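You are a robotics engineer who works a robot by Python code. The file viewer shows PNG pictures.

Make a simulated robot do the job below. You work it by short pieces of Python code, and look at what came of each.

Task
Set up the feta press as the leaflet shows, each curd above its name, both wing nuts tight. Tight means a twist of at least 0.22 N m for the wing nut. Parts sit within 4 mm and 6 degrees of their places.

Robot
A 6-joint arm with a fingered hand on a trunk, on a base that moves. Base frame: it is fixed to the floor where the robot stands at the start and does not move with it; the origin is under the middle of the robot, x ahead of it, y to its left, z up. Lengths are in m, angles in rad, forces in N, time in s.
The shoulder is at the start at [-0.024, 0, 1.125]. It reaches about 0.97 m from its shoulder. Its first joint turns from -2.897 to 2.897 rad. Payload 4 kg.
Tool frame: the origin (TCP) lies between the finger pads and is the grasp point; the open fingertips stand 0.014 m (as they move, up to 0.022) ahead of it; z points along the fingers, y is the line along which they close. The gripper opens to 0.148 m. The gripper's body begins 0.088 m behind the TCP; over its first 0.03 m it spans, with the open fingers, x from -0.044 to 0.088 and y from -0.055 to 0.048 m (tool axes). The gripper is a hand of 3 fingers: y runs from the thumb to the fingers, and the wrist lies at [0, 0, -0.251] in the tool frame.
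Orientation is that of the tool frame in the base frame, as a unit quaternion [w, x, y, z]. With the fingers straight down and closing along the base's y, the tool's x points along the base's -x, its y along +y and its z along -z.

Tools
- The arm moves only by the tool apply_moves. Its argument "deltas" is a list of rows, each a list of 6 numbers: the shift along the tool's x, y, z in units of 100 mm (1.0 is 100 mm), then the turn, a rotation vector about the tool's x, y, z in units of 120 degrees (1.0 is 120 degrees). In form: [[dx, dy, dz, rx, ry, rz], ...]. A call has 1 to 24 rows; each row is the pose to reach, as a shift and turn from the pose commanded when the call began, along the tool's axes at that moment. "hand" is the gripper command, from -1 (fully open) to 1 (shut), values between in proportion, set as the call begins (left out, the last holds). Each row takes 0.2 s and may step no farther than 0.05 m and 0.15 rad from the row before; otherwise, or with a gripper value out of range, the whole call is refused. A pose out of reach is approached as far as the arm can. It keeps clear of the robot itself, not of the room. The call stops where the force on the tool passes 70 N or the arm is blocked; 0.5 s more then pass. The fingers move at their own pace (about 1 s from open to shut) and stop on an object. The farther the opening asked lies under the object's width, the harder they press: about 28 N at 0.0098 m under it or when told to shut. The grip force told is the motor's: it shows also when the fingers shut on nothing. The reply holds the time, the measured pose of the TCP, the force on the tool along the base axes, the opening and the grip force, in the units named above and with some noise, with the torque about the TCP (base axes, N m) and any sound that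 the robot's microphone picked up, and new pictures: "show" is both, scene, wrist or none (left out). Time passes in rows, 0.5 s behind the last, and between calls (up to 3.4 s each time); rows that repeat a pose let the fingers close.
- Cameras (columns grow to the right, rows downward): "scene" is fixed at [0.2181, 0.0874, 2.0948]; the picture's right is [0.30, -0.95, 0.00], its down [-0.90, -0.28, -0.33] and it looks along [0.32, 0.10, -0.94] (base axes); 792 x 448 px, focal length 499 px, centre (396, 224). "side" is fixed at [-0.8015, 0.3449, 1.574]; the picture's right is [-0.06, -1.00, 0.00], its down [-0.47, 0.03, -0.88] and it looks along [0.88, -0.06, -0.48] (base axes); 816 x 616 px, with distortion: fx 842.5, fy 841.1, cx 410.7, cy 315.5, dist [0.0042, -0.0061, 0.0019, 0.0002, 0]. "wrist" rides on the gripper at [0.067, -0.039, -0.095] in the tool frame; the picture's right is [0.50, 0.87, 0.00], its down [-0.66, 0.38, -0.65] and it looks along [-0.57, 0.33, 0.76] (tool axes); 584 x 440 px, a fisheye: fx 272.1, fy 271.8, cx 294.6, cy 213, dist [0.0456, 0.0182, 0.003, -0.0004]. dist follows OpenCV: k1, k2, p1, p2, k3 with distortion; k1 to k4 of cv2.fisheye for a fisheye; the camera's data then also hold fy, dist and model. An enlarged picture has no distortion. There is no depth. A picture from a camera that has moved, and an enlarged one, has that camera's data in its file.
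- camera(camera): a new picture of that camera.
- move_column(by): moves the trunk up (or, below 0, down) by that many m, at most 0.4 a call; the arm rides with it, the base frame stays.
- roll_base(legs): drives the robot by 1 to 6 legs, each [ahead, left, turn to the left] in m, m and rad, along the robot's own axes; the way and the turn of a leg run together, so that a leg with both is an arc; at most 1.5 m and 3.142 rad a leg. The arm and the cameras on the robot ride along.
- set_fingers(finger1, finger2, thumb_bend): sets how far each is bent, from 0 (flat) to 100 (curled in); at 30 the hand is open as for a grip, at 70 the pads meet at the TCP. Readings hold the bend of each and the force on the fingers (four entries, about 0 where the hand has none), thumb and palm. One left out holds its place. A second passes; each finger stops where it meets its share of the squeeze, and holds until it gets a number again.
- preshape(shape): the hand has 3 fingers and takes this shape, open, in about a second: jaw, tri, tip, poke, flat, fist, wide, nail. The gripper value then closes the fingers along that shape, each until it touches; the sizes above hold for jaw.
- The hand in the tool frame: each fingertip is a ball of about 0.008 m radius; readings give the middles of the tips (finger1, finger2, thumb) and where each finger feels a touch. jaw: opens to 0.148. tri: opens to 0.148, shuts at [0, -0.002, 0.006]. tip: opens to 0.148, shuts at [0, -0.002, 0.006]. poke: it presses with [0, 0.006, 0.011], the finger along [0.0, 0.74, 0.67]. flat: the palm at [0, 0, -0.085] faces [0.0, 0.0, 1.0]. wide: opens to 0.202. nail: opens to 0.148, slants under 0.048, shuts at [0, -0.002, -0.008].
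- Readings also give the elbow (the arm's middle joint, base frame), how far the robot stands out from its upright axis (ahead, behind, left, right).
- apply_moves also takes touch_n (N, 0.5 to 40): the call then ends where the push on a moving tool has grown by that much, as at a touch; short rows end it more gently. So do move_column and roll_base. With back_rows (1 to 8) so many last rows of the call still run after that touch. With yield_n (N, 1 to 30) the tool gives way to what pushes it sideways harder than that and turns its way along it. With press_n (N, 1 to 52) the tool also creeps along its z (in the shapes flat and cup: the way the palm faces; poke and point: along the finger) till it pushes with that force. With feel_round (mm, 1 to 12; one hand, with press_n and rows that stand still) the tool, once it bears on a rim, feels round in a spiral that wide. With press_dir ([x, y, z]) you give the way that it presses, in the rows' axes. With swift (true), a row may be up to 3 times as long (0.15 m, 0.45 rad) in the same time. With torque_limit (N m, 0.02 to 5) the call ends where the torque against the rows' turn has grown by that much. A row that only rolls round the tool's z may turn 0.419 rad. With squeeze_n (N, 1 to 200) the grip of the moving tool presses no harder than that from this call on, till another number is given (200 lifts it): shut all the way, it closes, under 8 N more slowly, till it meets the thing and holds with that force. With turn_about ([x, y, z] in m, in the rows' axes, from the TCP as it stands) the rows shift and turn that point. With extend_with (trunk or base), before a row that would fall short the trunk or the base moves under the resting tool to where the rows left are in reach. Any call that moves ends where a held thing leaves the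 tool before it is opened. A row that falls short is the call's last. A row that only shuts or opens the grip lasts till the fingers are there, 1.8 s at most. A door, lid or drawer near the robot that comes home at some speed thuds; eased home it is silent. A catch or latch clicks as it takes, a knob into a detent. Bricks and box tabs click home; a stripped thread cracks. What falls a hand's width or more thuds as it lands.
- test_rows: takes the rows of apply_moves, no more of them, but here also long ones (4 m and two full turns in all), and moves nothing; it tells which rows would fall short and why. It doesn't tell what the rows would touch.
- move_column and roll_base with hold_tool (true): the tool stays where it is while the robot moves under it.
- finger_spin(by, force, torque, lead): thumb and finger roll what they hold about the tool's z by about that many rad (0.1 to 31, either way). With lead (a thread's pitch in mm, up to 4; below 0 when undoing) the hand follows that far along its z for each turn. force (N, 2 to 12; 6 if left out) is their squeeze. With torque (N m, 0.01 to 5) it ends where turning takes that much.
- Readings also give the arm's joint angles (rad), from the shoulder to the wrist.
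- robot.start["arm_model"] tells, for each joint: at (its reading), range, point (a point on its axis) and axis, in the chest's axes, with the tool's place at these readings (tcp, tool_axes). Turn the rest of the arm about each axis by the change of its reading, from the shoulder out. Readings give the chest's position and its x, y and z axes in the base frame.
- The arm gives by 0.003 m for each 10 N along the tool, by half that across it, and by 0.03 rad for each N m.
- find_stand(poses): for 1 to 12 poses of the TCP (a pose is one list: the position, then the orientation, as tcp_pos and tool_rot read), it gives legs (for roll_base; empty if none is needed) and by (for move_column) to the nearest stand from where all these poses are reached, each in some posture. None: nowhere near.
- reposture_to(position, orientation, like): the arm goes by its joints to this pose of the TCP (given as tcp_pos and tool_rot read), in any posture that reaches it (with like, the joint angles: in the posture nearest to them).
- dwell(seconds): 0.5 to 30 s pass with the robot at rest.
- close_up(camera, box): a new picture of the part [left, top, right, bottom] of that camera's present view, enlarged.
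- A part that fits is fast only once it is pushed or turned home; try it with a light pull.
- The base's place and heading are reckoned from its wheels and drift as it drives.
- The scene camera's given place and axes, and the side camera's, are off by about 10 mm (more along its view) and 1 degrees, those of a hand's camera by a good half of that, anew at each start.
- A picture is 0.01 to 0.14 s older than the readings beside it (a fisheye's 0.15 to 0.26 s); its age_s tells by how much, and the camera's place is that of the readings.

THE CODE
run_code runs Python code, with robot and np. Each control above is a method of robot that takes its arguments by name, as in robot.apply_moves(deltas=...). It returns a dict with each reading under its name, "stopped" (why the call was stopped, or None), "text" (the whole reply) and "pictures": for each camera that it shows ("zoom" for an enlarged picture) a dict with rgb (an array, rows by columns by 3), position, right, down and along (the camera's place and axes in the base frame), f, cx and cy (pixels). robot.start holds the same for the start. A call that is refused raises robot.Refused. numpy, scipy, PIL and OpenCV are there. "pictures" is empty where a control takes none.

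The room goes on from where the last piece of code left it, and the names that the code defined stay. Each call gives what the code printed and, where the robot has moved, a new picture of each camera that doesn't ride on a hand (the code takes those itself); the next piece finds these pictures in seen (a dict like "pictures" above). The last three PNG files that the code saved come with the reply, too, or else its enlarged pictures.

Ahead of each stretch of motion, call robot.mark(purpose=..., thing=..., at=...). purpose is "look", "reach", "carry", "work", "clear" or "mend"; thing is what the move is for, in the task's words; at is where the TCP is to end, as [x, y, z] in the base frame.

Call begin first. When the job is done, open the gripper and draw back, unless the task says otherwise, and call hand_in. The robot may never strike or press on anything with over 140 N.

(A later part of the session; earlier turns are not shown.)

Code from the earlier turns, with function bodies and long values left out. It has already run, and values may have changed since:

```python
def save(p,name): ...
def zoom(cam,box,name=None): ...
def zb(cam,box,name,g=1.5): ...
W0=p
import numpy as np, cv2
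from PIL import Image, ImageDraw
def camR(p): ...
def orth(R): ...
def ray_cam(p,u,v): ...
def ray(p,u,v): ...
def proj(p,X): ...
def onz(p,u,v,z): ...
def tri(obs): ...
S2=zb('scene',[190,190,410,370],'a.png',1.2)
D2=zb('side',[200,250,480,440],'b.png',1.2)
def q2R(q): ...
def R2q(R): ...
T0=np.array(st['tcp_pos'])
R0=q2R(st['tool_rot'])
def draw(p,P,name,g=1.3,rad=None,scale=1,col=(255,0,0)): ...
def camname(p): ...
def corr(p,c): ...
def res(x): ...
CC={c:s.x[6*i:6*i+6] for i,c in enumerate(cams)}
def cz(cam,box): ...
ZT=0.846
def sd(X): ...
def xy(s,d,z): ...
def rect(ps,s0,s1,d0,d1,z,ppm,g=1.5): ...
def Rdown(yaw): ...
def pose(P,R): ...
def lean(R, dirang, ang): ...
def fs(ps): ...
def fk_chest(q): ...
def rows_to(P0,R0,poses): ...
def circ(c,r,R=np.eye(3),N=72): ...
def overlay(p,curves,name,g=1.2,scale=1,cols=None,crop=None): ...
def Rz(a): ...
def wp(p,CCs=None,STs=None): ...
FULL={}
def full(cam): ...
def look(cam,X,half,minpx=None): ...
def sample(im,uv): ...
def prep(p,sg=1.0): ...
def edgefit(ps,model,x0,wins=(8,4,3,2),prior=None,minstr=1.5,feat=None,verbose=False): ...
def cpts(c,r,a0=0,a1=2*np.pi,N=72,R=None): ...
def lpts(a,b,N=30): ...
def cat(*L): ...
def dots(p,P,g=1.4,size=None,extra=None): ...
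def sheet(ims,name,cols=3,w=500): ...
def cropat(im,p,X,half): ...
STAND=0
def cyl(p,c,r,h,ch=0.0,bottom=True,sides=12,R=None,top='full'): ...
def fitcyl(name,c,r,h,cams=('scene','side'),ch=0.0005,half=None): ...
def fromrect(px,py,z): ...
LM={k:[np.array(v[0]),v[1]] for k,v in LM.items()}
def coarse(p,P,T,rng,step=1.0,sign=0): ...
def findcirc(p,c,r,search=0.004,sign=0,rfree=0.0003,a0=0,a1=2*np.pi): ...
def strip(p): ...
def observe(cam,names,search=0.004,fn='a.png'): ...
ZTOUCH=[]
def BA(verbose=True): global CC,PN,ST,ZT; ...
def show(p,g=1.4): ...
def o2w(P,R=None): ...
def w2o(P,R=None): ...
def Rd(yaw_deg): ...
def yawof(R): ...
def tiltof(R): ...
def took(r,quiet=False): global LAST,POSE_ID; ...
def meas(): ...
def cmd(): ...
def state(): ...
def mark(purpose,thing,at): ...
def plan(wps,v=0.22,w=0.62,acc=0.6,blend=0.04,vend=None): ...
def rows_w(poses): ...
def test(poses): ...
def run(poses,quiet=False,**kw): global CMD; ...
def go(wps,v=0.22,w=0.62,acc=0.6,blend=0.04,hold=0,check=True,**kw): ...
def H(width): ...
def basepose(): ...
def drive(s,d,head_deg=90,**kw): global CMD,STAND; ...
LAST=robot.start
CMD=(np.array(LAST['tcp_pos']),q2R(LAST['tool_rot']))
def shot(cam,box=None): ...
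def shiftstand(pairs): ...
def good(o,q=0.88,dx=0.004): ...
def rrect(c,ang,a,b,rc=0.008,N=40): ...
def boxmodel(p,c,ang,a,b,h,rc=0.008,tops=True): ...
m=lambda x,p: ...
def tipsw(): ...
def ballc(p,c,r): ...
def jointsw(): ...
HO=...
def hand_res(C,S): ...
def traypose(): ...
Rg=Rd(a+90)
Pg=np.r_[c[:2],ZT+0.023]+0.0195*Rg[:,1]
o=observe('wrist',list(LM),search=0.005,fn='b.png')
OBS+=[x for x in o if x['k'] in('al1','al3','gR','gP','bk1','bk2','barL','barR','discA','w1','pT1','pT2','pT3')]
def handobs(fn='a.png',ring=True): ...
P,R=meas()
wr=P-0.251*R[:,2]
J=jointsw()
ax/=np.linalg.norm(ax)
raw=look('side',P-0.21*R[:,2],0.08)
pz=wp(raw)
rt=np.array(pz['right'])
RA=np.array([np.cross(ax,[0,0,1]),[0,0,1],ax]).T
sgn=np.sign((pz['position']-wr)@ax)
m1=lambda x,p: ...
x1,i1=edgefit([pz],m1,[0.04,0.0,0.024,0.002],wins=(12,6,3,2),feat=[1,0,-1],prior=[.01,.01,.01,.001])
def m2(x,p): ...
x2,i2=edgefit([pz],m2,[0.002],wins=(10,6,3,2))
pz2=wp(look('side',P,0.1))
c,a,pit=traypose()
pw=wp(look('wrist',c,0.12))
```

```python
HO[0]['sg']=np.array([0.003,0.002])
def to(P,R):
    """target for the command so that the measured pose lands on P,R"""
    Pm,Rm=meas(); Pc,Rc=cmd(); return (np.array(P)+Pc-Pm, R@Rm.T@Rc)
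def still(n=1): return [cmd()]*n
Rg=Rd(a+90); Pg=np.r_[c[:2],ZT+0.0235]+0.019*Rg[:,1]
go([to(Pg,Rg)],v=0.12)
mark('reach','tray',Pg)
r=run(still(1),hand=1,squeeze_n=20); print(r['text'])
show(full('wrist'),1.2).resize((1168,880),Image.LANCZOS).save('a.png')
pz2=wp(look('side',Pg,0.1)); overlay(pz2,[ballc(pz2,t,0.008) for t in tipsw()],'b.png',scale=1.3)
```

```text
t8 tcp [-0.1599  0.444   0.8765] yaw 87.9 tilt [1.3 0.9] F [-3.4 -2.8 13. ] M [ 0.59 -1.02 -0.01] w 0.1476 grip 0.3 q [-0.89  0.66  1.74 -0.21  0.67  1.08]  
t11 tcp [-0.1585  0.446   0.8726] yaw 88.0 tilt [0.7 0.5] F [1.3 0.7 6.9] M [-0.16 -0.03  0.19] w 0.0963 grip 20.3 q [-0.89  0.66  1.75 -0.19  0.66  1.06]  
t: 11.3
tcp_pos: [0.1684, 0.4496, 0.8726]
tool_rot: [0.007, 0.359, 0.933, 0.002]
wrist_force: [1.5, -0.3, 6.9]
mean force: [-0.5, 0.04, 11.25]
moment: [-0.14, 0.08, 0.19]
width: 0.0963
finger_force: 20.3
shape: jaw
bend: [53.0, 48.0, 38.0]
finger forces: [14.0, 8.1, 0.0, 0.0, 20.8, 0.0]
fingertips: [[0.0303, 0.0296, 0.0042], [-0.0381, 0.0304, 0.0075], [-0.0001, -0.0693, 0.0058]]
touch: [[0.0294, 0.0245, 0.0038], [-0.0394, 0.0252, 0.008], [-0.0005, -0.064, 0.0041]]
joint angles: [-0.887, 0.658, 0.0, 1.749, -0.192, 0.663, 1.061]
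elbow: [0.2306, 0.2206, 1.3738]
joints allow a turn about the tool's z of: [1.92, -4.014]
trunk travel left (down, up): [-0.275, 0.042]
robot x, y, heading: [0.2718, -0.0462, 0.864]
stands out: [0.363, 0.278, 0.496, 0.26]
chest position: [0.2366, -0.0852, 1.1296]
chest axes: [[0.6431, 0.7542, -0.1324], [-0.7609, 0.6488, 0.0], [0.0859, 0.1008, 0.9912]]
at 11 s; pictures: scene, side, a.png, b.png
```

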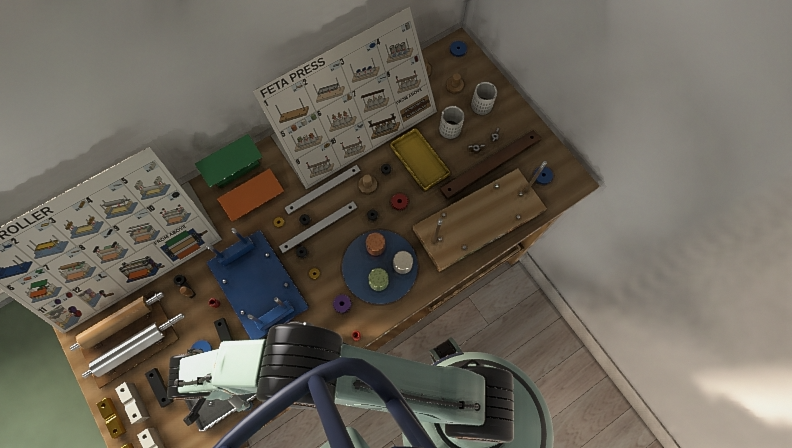

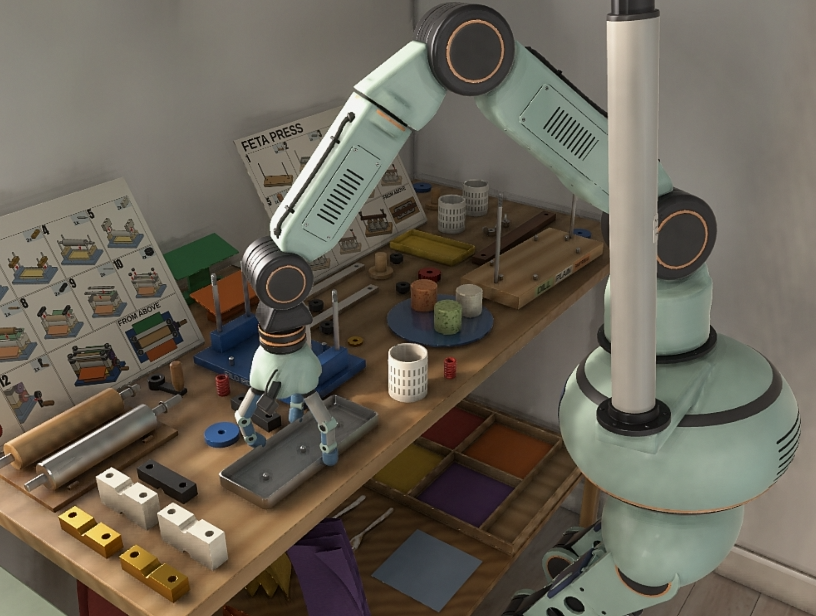

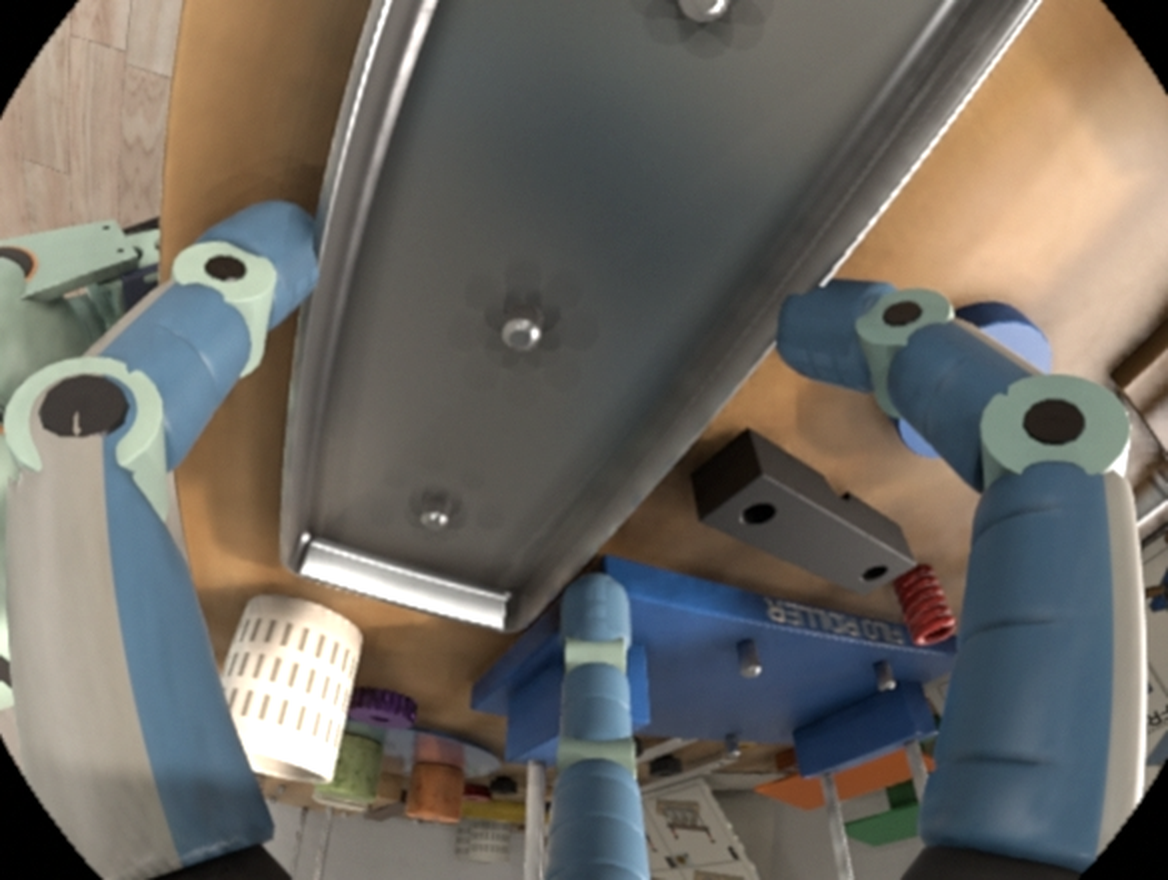

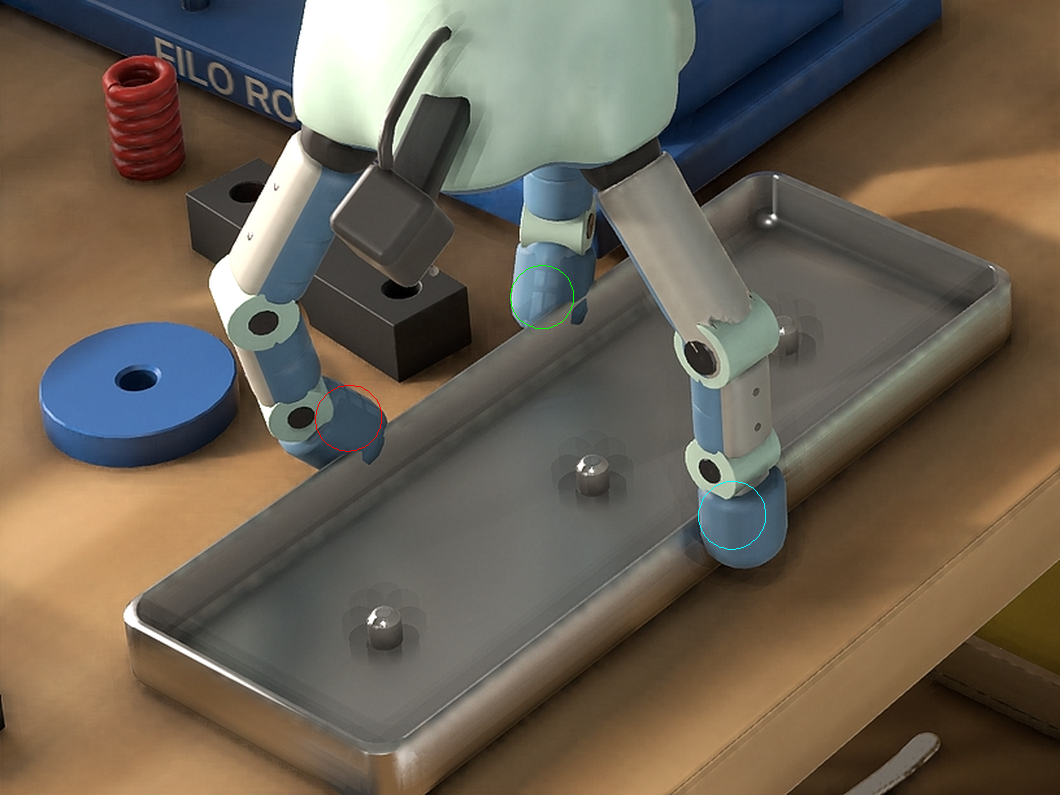

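```python
P,R=meas(); print(tipsw())
pw=wp(look('wrist',[-0.09,0.485,0.865],0.04)); pz2=wp(look('side',[-0.09,0.485,0.865],0.05))
S2w=wp(dict(S2,cam='scene',stand=0)); D2w=wp(dict(D2,cam='side',stand=0))
print('blue corner',tri([(S2w,282,377),(D2w,302,473)]), tri([(S2w,414,290),(D2w,482,350)]))
sheet([show(pw),show(pz2)],'a.png',2,760)
o=observe('wrist',['pT2','pT3','bk1','bk2','gP','gR'],search=0.004,fn='b.png')
```

```text
[[-0.1877  0.4766  0.8683]
 [-0.1192  0.4751  0.8658]
 [-0.1607  0.3768  0.8662]]
blue corner (array([-0.0799,  0.4913,  0.8633]), [0.0006, 0.0006]) (array([0.0667, 0.4912, 0.864 ]), [0.0007, 0.0007])
at 11 s; pictures: a.png, b.png
```

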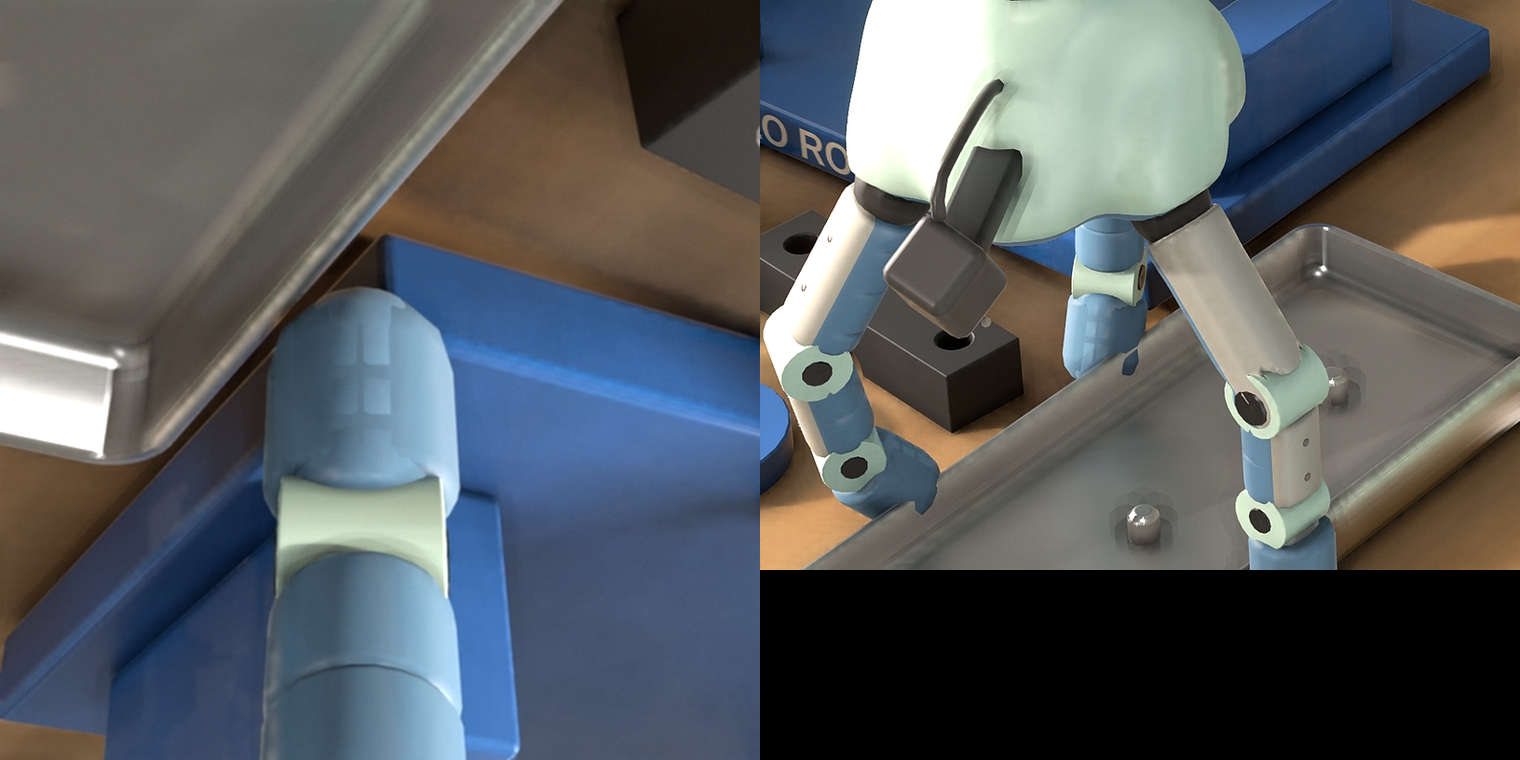

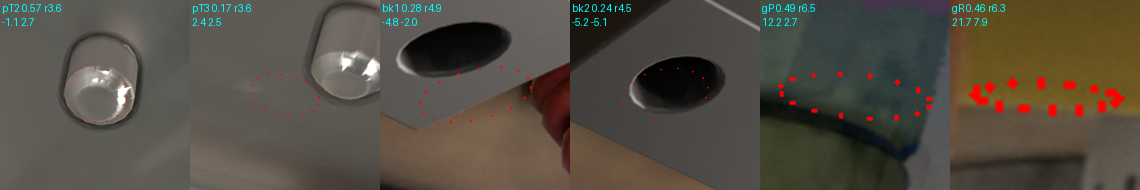

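```python
FULL.clear()
pw=wp(full('wrist')); print(strip(full('wrist'))['position'], w2o(P+R@[0.067,-0.039,-0.095]))
overlay(pw,[ballc(pw,t,0.008) for t in tipsw()]+[circ(*LM[k]) for k in ('bk1','bk2','discA','gP','pT2','pT3','pT1')],'a.png',scale=2.2)
o=observe('side',['bk1','bk2','discA','gP'],search=0.004,fn='b.png')
pz2=wp(look('side',P+[0,0,0.1],0.2)); overlay(pz2,[ballc(pz2,t,0.008) for t in tipsw()]+[np.array([P,P-0.251*R[:,2]]),circ(P-0.16*R[:,2],0.03)]+[circ(*LM[k]) for k in ('pT1','pT2','pT3')],'c.png',scale=1.6)
```

```text
[0.0923 0.4656 0.9664] [0.0912 0.4657 0.9665]
at 11 s; pictures: a.png, b.png, c.png
```

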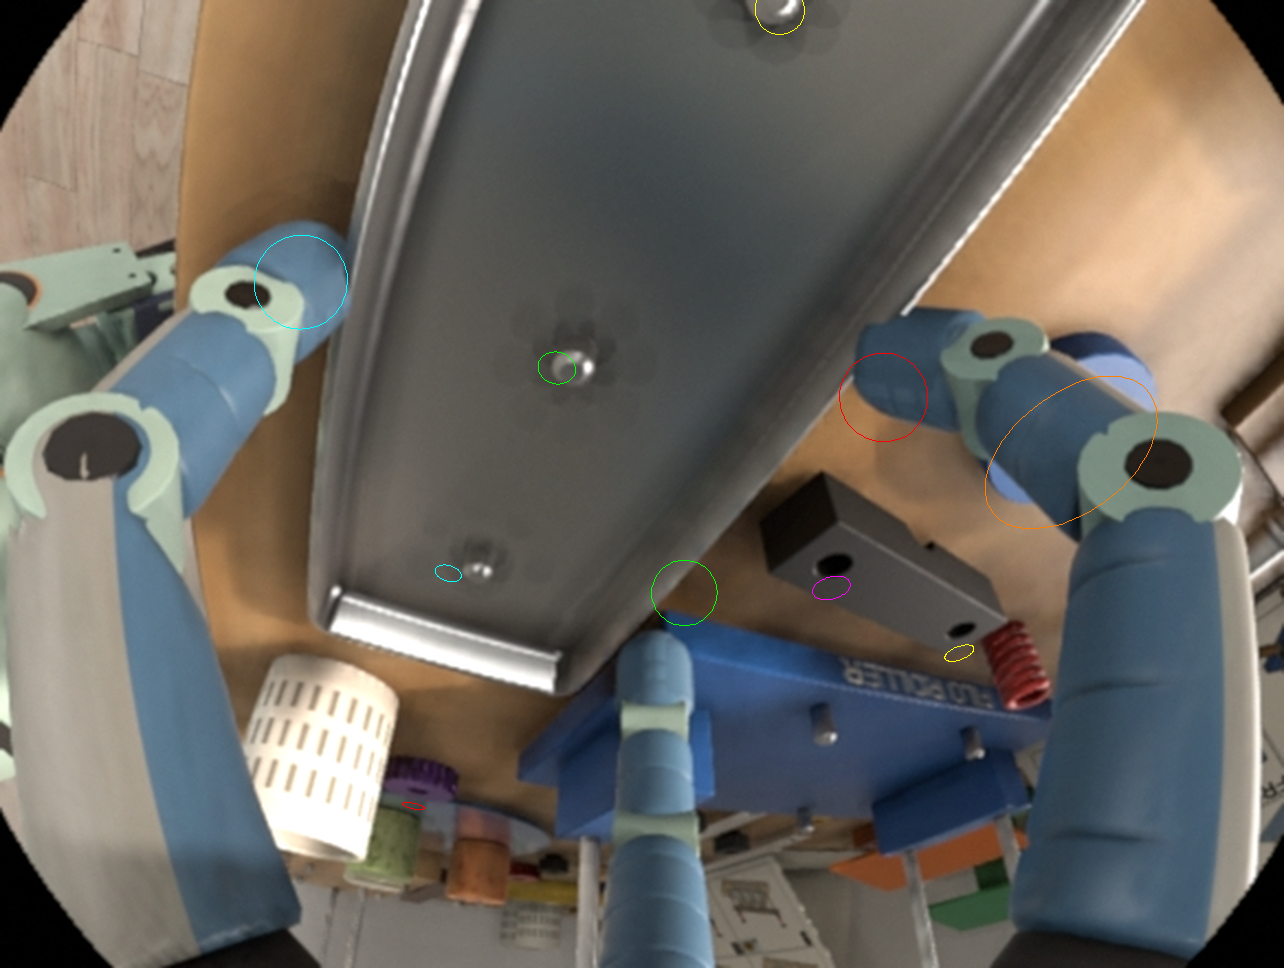

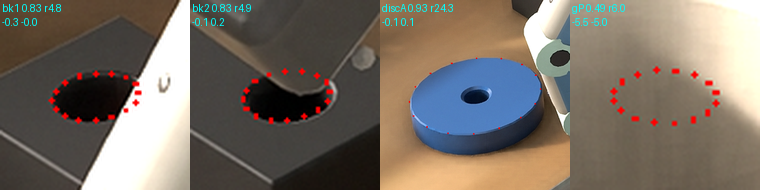

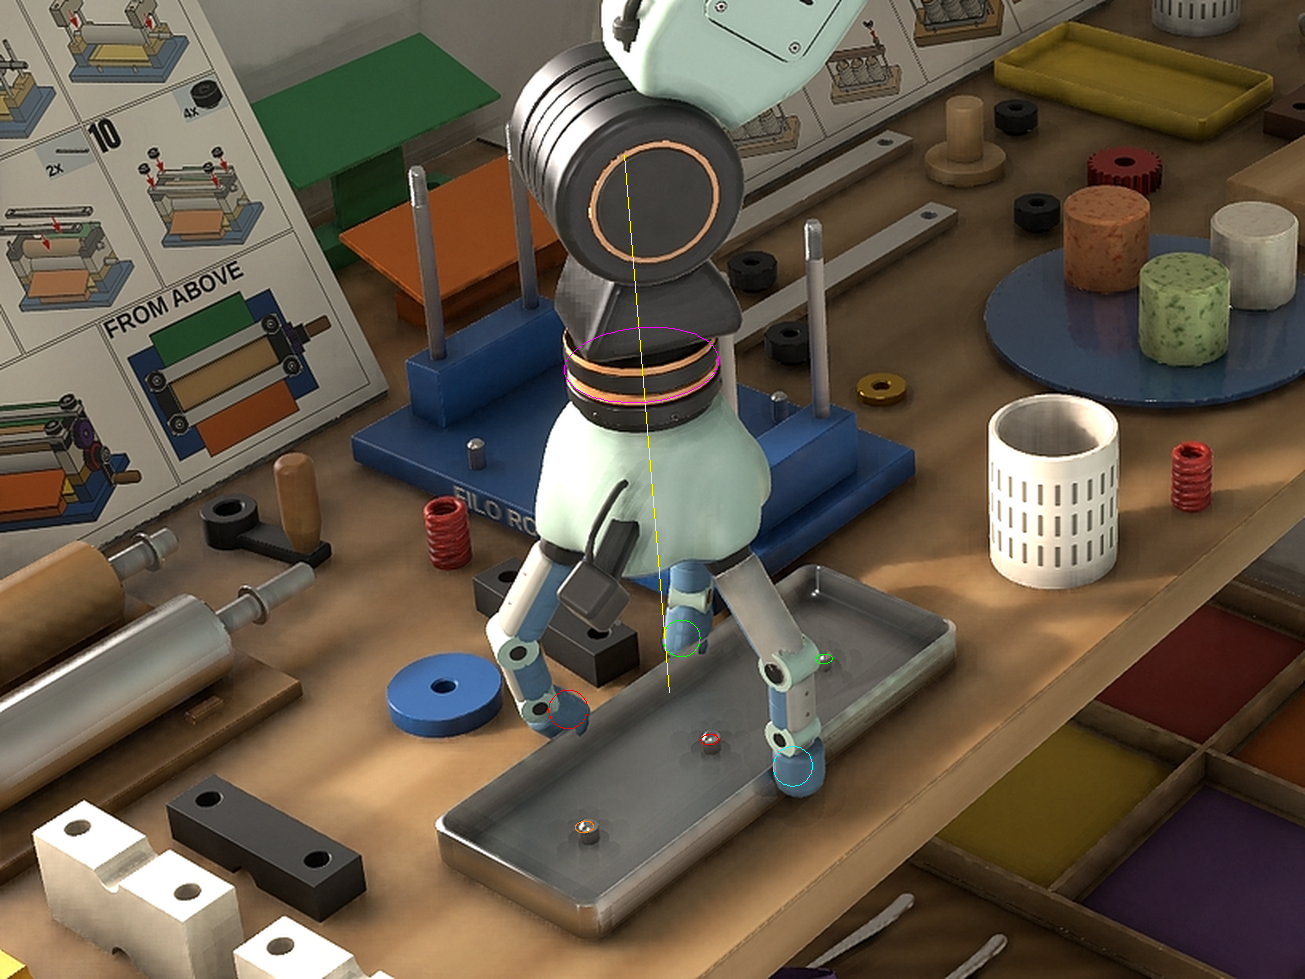

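```python
Pg=np.r_[c[:2],ZT+0.011]+0.0195*Rg[:,1]+0.008*Rg[:,0]
print(Pg,cmd()[0])
mark('mend','tray',Pg)
run(still(2),hand=H(0.134)); print(LAST['fingertips'],LAST['finger forces'])
Pc=cmd()[0]; ps=[(np.r_[Pg[:2],z],Rg) for z in np.linspace(Pc[2]-0.002,ZT+0.009,6)]
r=run(ps,touch_n=3); print(r['text'])
```

```text
[-0.1656  0.4446  0.8578] [-0.1592  0.445   0.8692]
t13 tcp [-0.1584  0.4459  0.8726] yaw 88.2 tilt [0.6 0.4] F [ 0.1 -0.6 -0.6] M [-0.01  0.01 -0.02] w 0.135 grip 0.1 q [-0.88  0.66  1.75 -0.18  0.66  1.05]  
[[0.0655, 0.0383, 0.0054], [-0.0642, 0.0367, 0.0067], [0.0006, -0.0756, 0.0061]] [0.0, 0.0, 0.1, 0.1, 0.0, 0.0]
t15 tcp [-0.1658  0.4433  0.8636] yaw 88.1 tilt [-0.   0.1] F [0.3 0.8 1.4] M [-0.01 -0.08  0.01] w 0.1336 grip 0.0 q [-0.89  0.68  1.74 -0.18  0.64  1.05] STOP: stopped in row 5: the force on the tool changed by as much as was asked; the commanded pose now lies on the row's line, as far along as the tool got 
t: 14.7
tcp_pos: [0.1611, 0.4523, 0.8636]
tool_rot: [0.0, 0.358, 0.934, 0.001]
wrist_force: [0.7, 0.4, 1.4]
moment: [-0.06, -0.06, 0.01]
width: 0.1336
finger_force: 0.0
shape: jaw
bend: [34.0, 34.0, 34.0]
finger forces: [0.0, 0.4, 0.0, 0.0, 0.2, 0.1]
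fingertips: [[0.0655, 0.0383, 0.0054], [-0.0651, 0.0373, 0.0065], [-0.0002, -0.0744, 0.0059]]
touch: [-, [-0.0658, 0.0372, 0.0133], -]
joint angles: [-0.892, 0.681, 0.0, 1.738, -0.176, 0.642, 1.054]
elbow: [0.2278, 0.2238, 1.37]
joints allow a turn about the tool's z of: [1.92, -4.014]
trunk travel left (down, up): [-0.275, 0.042]
robot x, y, heading: [0.2718, -0.0462, 0.864]
stands out: [0.362, 0.278, 0.502, 0.26]
chest position: [0.2367, -0.0854, 1.1297]
chest axes: [[0.6431, 0.7542, -0.1322], [-0.7609, 0.6488, 0.0001], [0.0858, 0.1005, 0.9912]]
stopped in row 5: the force on the tool changed by as much as was asked; the commanded pose now lies on the row's line, as far along as the tool got
at 15 s; pictures: scene, side
```

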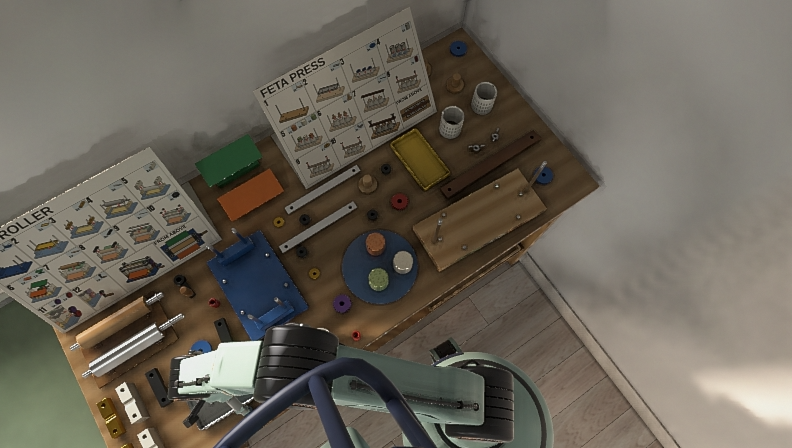

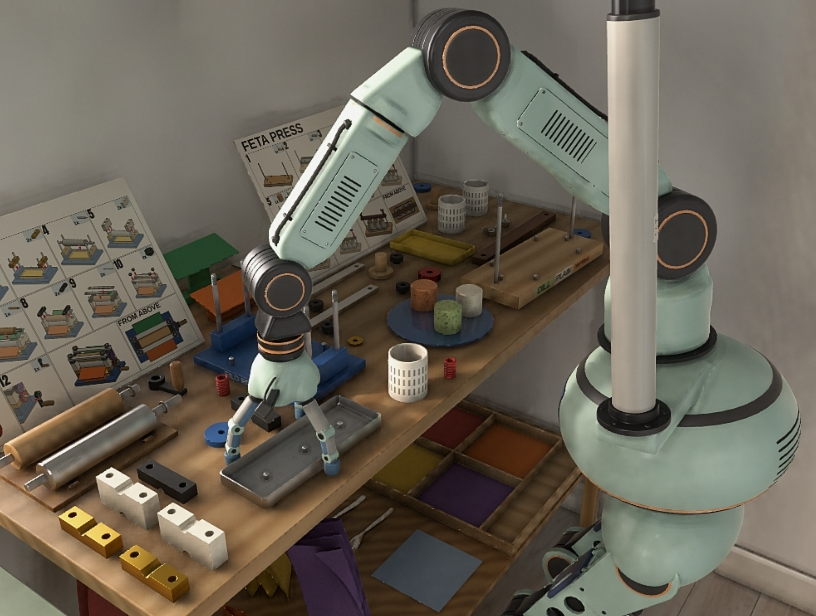

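```python
def getcmd():
    """commanded pose (odometry frame) read back from test_rows"""
    key='fingertips at the last pose, as now bent (base frame)'; Rg_=CMD[1]; A=[];B=[]
    rng=np.random.default_rng(0)
    for i in range(10):
        d=rng.normal(size=3); d*=(0.9 if i>=4 else 0.003)/np.linalg.norm(d)
        t=np.array(robot.test_rows(deltas=[list(map(float,d/0.1))+[0,0,0]])[key])
        A+=list(np.array(LAST['fingertips'])+d); B+=list(t)
    A=np.array(A);B=np.array(B); R=orth((B-B.mean(0)).T@(A-A.mean(0))); return B.mean(0)-R@A.mean(0),R
g_=getcmd(); print(o2w(*g_)[0],yawof(o2w(*g_)[1]),tiltof(g_[1]),cmd()[0],yawof(cmd()[1]))
CMD=g_
ZTOUCH[:]=[(0.8493,0.0007)]
Pc,Rc=cmd(); mark('reach','tray',Pc+[0,0,0.0015])
r=run([(Pc+[0,0,0.0015],Rc)]*7,hand=1,squeeze_n=13); print(r['text'])
show(full('wrist'),1.2).resize((1168,880),Image.LANCZOS).save('a.png')
pz2=wp(look('side',Pg,0.1)); overlay(pz2,[ballc(pz2,t,0.008) for t in tipsw()],'b.png',scale=1.3)
```

```text
[-0.1658  0.4425  0.8642] 88.04174046996751 [-0.0287  0.1146] [-0.1658  0.4433  0.8636] 87.95400391134189
t17 tcp [-0.1658  0.4436  0.8649] yaw 88.0 tilt [-0.2  0.2] F [-1.2  1.2  0.7] M [ 0.02 -0.01 -0.05] w 0.1092 grip 1.4 q [-0.89  0.68  1.74 -0.18  0.64  1.05]  
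t: 16.6
tcp_pos: [0.1613, 0.4525, 0.8649]
tool_rot: [-0.001, 0.359, 0.933, 0.002]
wrist_force: [-0.2, 1.7, 0.7]
mean force: [0.15, 0.15, 0.24]
moment: [0.01, -0.02, -0.05]
width: 0.1092
finger_force: 1.4
shape: jaw
bend: [43.0, 42.0, 37.0]
finger forces: [1.8, 0.5, 0.0, 0.0, 1.2, 0.0]
fingertips: [[0.0493, 0.0304, 0.0056], [-0.0518, 0.0301, 0.0055], [-0.0006, -0.0728, 0.0065]]
touch: [[0.0494, 0.0219, 0.0057], [-0.0535, 0.025, 0.0109], [0.0001, -0.065, -0.0027]]
joint angles: [-0.89, 0.679, 0.0, 1.738, -0.175, 0.644, 1.052]
elbow: [0.2312, 0.2223, 1.3714]
joints allow a turn about the tool's z of: [1.92, -4.014]
trunk travel left (down, up): [-0.275, 0.042]
robot x, y, heading: [0.2718, -0.0462, 0.864]
stands out: [0.363, 0.278, 0.502, 0.26]
chest position: [0.2367, -0.0853, 1.1297]
chest axes: [[0.6431, 0.7543, -0.1323], [-0.7609, 0.6488, 0.0], [0.0858, 0.1007, 0.9912]]
at 17 s; pictures: scene, side, a.png, b.png
```

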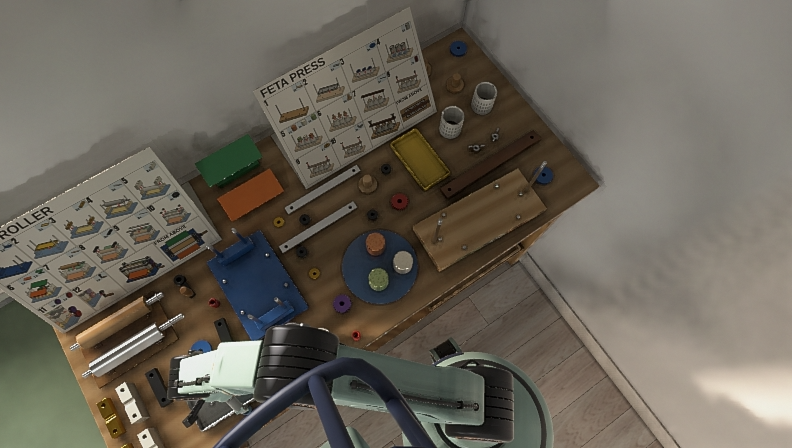

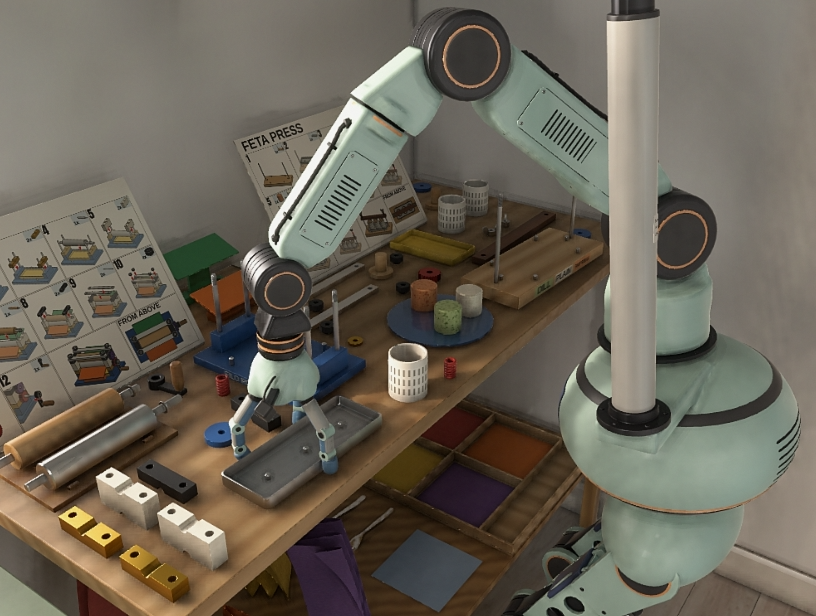

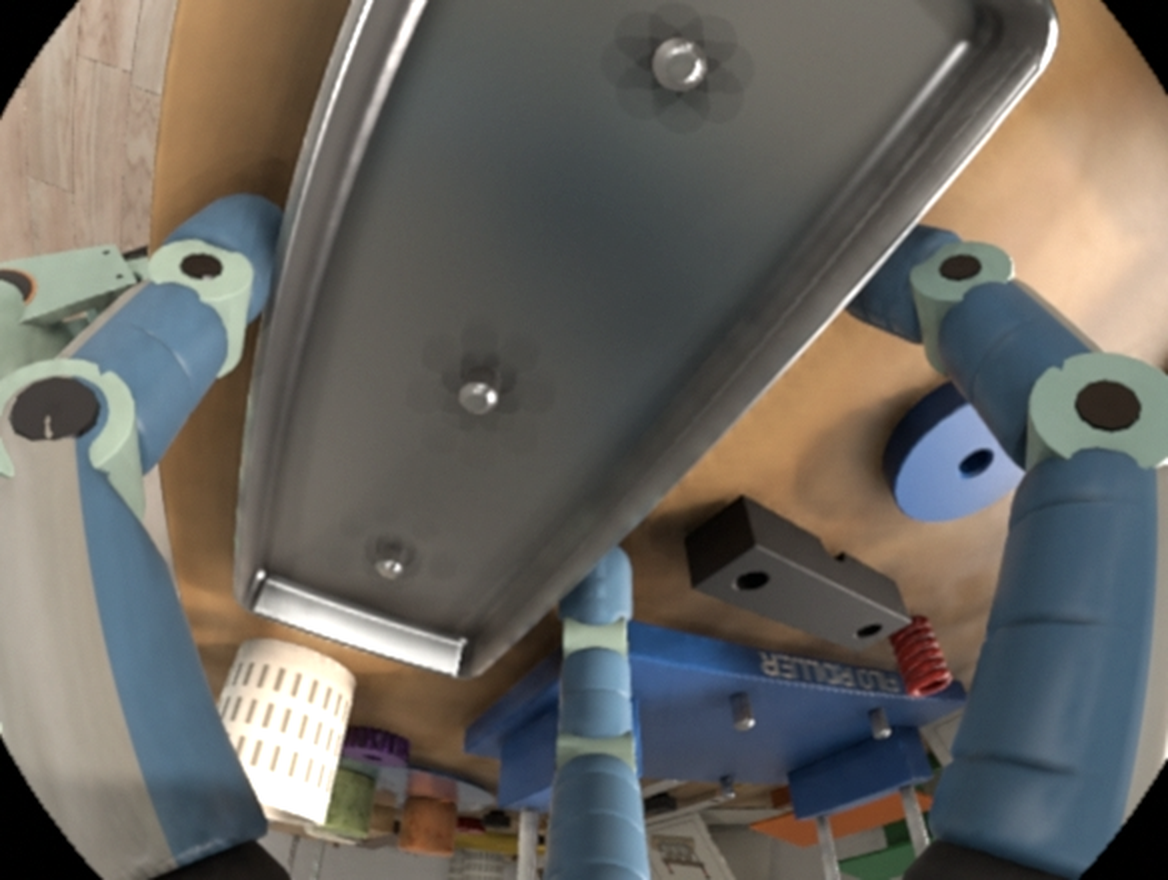

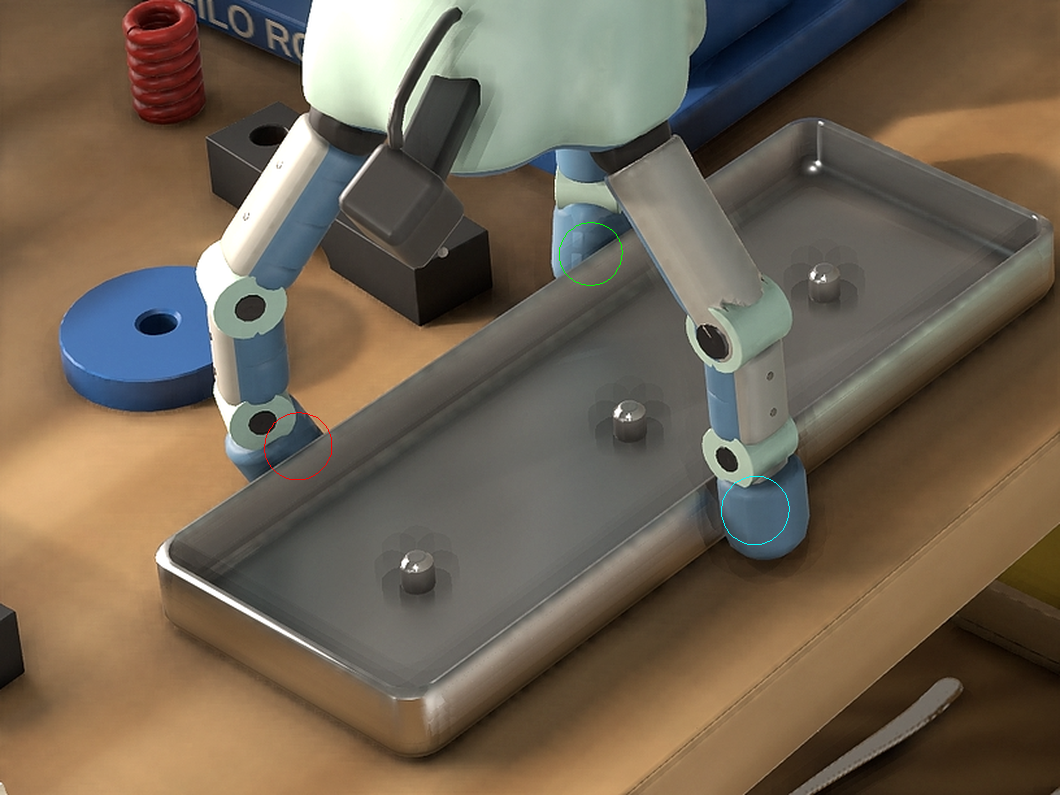

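```python
def hand_state(): print('tips',LAST['fingertips'],'forces',LAST['finger forces'],'touch',LAST.get('touch'))
r=run(still(3)); hand_state()
BA()
def presspose():
    pc=np.mean([LM[k][0] for k in ('pFL','pFR','pBR','pBL')],0); v=LM['pFR'][0]+LM['pBR'][0]-LM['pFL'][0]-LM['pBL'][0]; return pc,np.degrees(np.arctan2(v[1],v[0]))
print(presspose())
```

```text
t18 tcp [-0.1655  0.4437  0.8651] yaw 88.1 tilt [-0.   0.5] F [ 0.4  1.1 -0.7] M [ 0.14 -0.07  0.02] w 0.0929 grip 12.7 q [-0.89  0.68  1.74 -0.18  0.64  1.06]  
tips [[0.0396, 0.0293, 0.0058], [-0.0404, 0.0292, 0.0061], [0.0005, -0.07, 0.0051]] forces [10.2, 10.1, 0.0, 0.0, 18.9, 0.1] touch [[0.0394, 0.0242, 0.0061], [-0.0409, 0.0236, 0.0065], [0.0006, -0.0637, -0.0039]]
scene [-2.8698 -0.4071 22.4226 -9.2207 12.6422 -1.2446] +- [3.  2.9 2.5 2.4 2.6 3.5]
side [ 4.5026  4.0285  4.711   3.1319 -3.0203 -4.0364] +- [4.7 1.5 2.9 0.9 3.3 1.9]
wrist [-0.9321 -0.9286 13.4765  2.5399 -3.4532  1.3058] +- [1.  0.6 1.  0.8 2.5 2.8]
stand 1 [ 0.0023 -0.0065  0.0264]
ZT 0.8491 +- 0.0007; median err 0.09 mm []
(array([0.5489, 0.4391, 0.8881]), np.float64(-4.130367859321114))
at 18 s; pictures: scene, side
```

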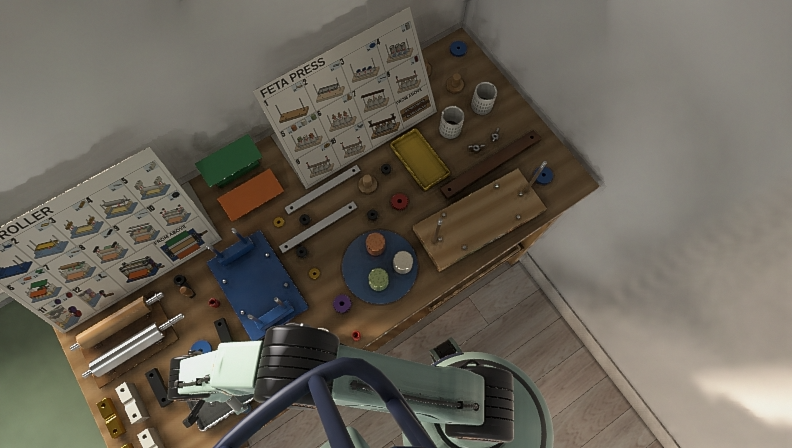

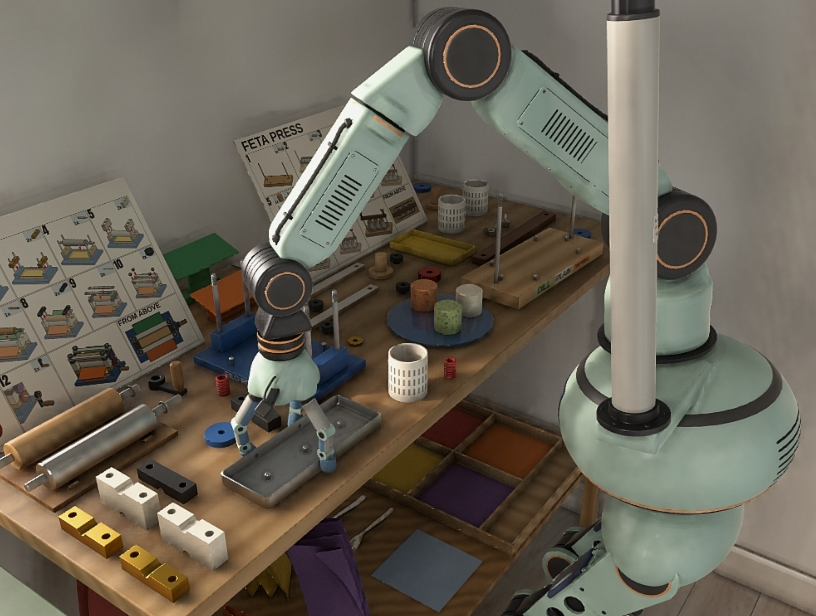

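```python
pc,pa=presspose(); Rp=Rd(pa+90)
mark('carry','tray',[pc[0]-0.007,pc[1]+0.02,0.895])
Pc,Rc=cmd()
go([(Pc+[0,0,0.06],Rc)],v=0.12,acc=0.4,hold=1); hand_state()
def intool(X):
    P,R=meas(); return R.T@(np.array(X)-P)
def toolpic(raw):
    """wrist picture with its pose given in the tool frame"""
    q=dict(raw); q['position']=np.array([0.067,-0.039,-0.095]); R=WCR; q['right'],q['down'],q['along']=R.T; return corr(q,CC['wrist'])
WCR=orth(R0.T@camR(W0)); print(WCR.T, R0.T@(W0['position']-T0))
def campose(p):
    """tool pose (table frame) that belongs to a raw wrist picture"""
    R=orth(camR(p))@WCR.T; return o2w(np.array(p['position'])-R@WCP,R)
WCP=np.array([0.067,-0.039,-0.095])
print(campose(full('wrist'))[0],meas()[0],cmd()[0])
show(full('wrist'),1.2).resize((1168,880),Image.LANCZOS).save('a.png')
```

```text
t19 tcp [-0.1662  0.4438  0.9258] yaw 88.2 tilt [-0.2  0.3] F [-0.6 -0.1 -1.2] M [ 0.08  0.01 -0.01] w 0.0907 grip 12.9 q [-0.9   0.57  1.73 -0.15  0.76  1.03]  
tips [[0.0375, 0.0278, 0.0067], [-0.0381, 0.0288, 0.0059], [0.0005, -0.07, 0.0051]] forces [9.9, 7.8, 0.0, 0.1, 17.7, 0.1] touch [[0.0385, 0.0239, 0.006], [-0.0383, 0.0234, 0.0062], [-0.0001, -0.0641, -0.0038]]
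[[ 0.5002  0.8659  0.0004]
 [-0.6546  0.3784 -0.6544]
 [-0.5668  0.3271  0.7561]] [ 0.0658 -0.0389 -0.0941]
[-0.1649  0.4443  0.9258] [-0.1662  0.4438  0.9258] [-0.1657  0.4425  0.9257]
at 19 s; pictures: scene, side, a.png
```

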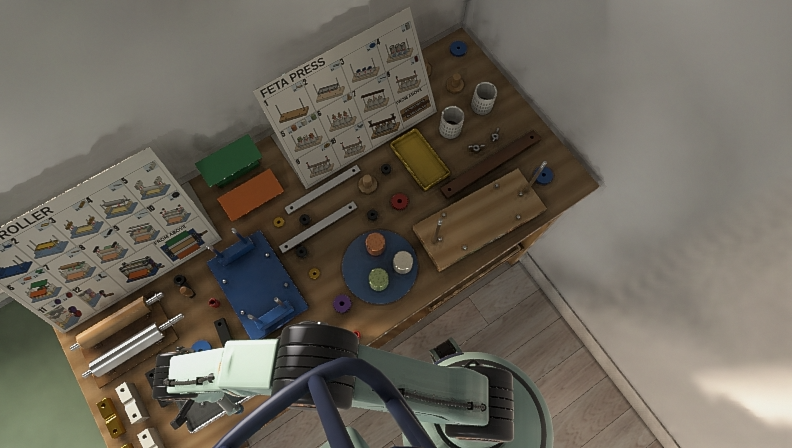

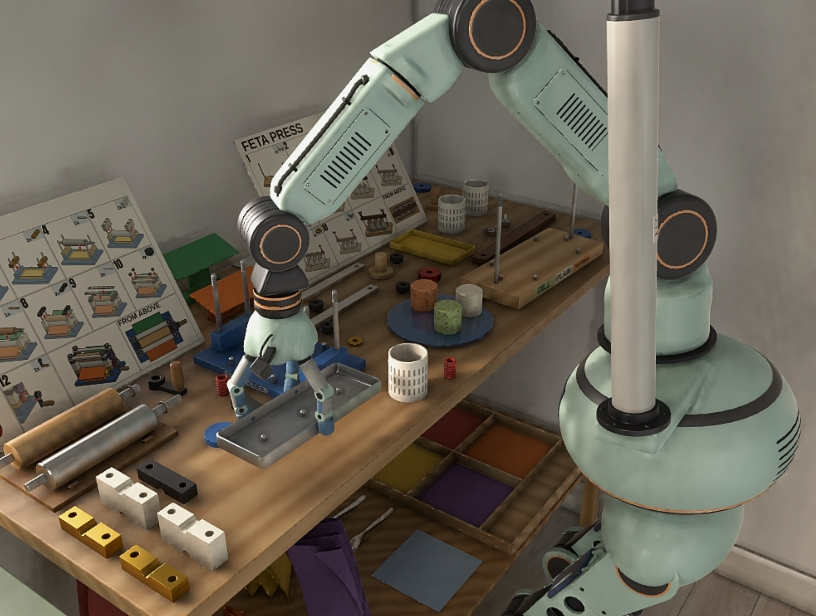

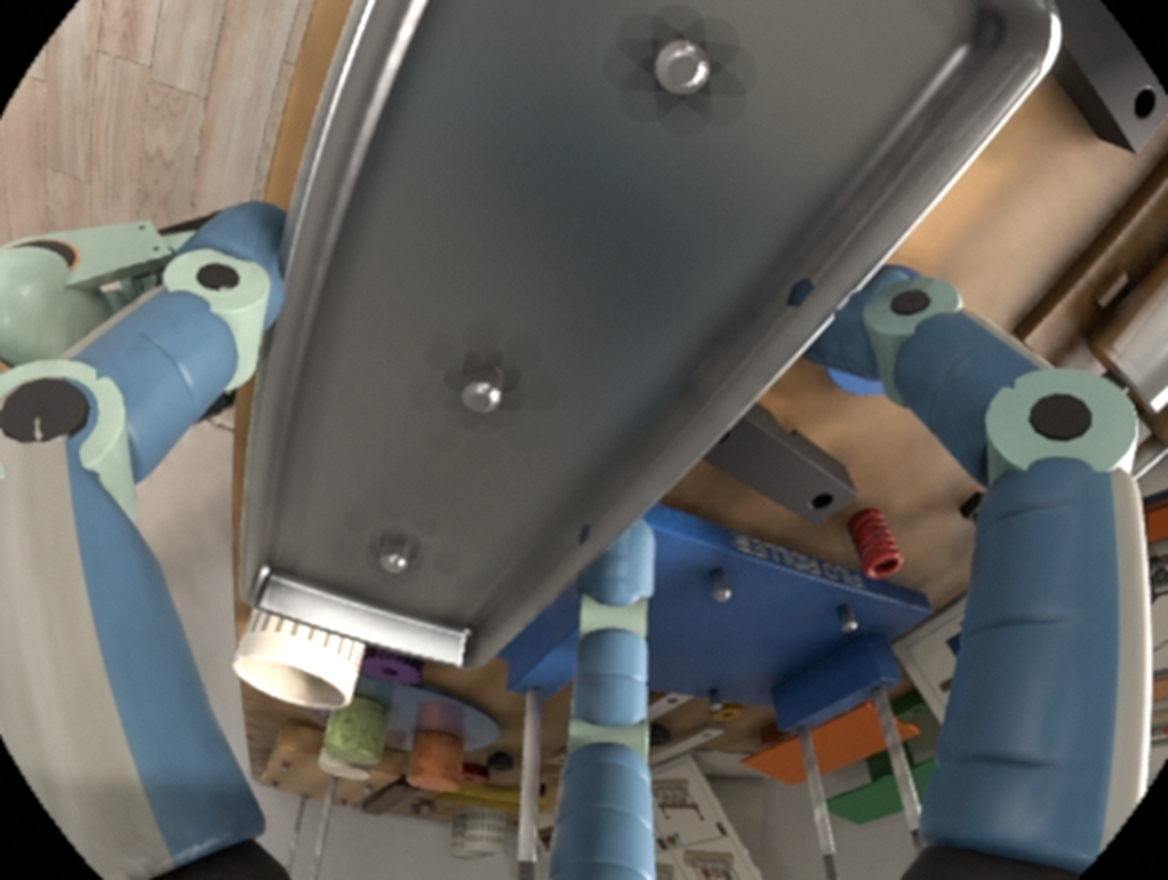

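```python
Pc,Rc=cmd()
tray_t=np.array([-0.008,-0.0205,0.016])     # tray's bottom centre in the tool frame, rough
Ph=np.r_[pc[:2],0.905]-Rp@tray_t
go([(np.r_[Pc[:2]+[0.02,-0.01],1.115],Rc),(np.r_[Ph[:2],1.115],Rp),(Ph,Rp)],v=0.22,acc=0.45,blend=0.035,hold=1); hand_state()
show(full('wrist'),1.3).resize((1168,880),Image.LANCZOS).save('a.png')
show(look('side',np.r_[pc[:2],0.92],0.12)).save('b.png')
```

```text
t25 tcp [0.5429 0.4587 0.9188] yaw 86.1 tilt [ 0.1 -0.1] F [-0.1  0.6 -3.1] M [0.04 0.01 0.  ] w 0.0904 grip 12.8 q [ 0.72  0.45  1.96  0.14  0.64 -0.77]  
tips [[0.0364, 0.0277, 0.0063], [-0.039, 0.0269, 0.0073], [0.0002, -0.0704, 0.0052]] forces [11.3, 9.5, 0.1, 0.0, 20.7, 0.0] touch [[0.0371, 0.0234, 0.0058], [-0.0392, 0.0216, 0.0056], [0.0002, -0.065, -0.0032]]
at 25 s; pictures: scene, side, a.png, b.png
```

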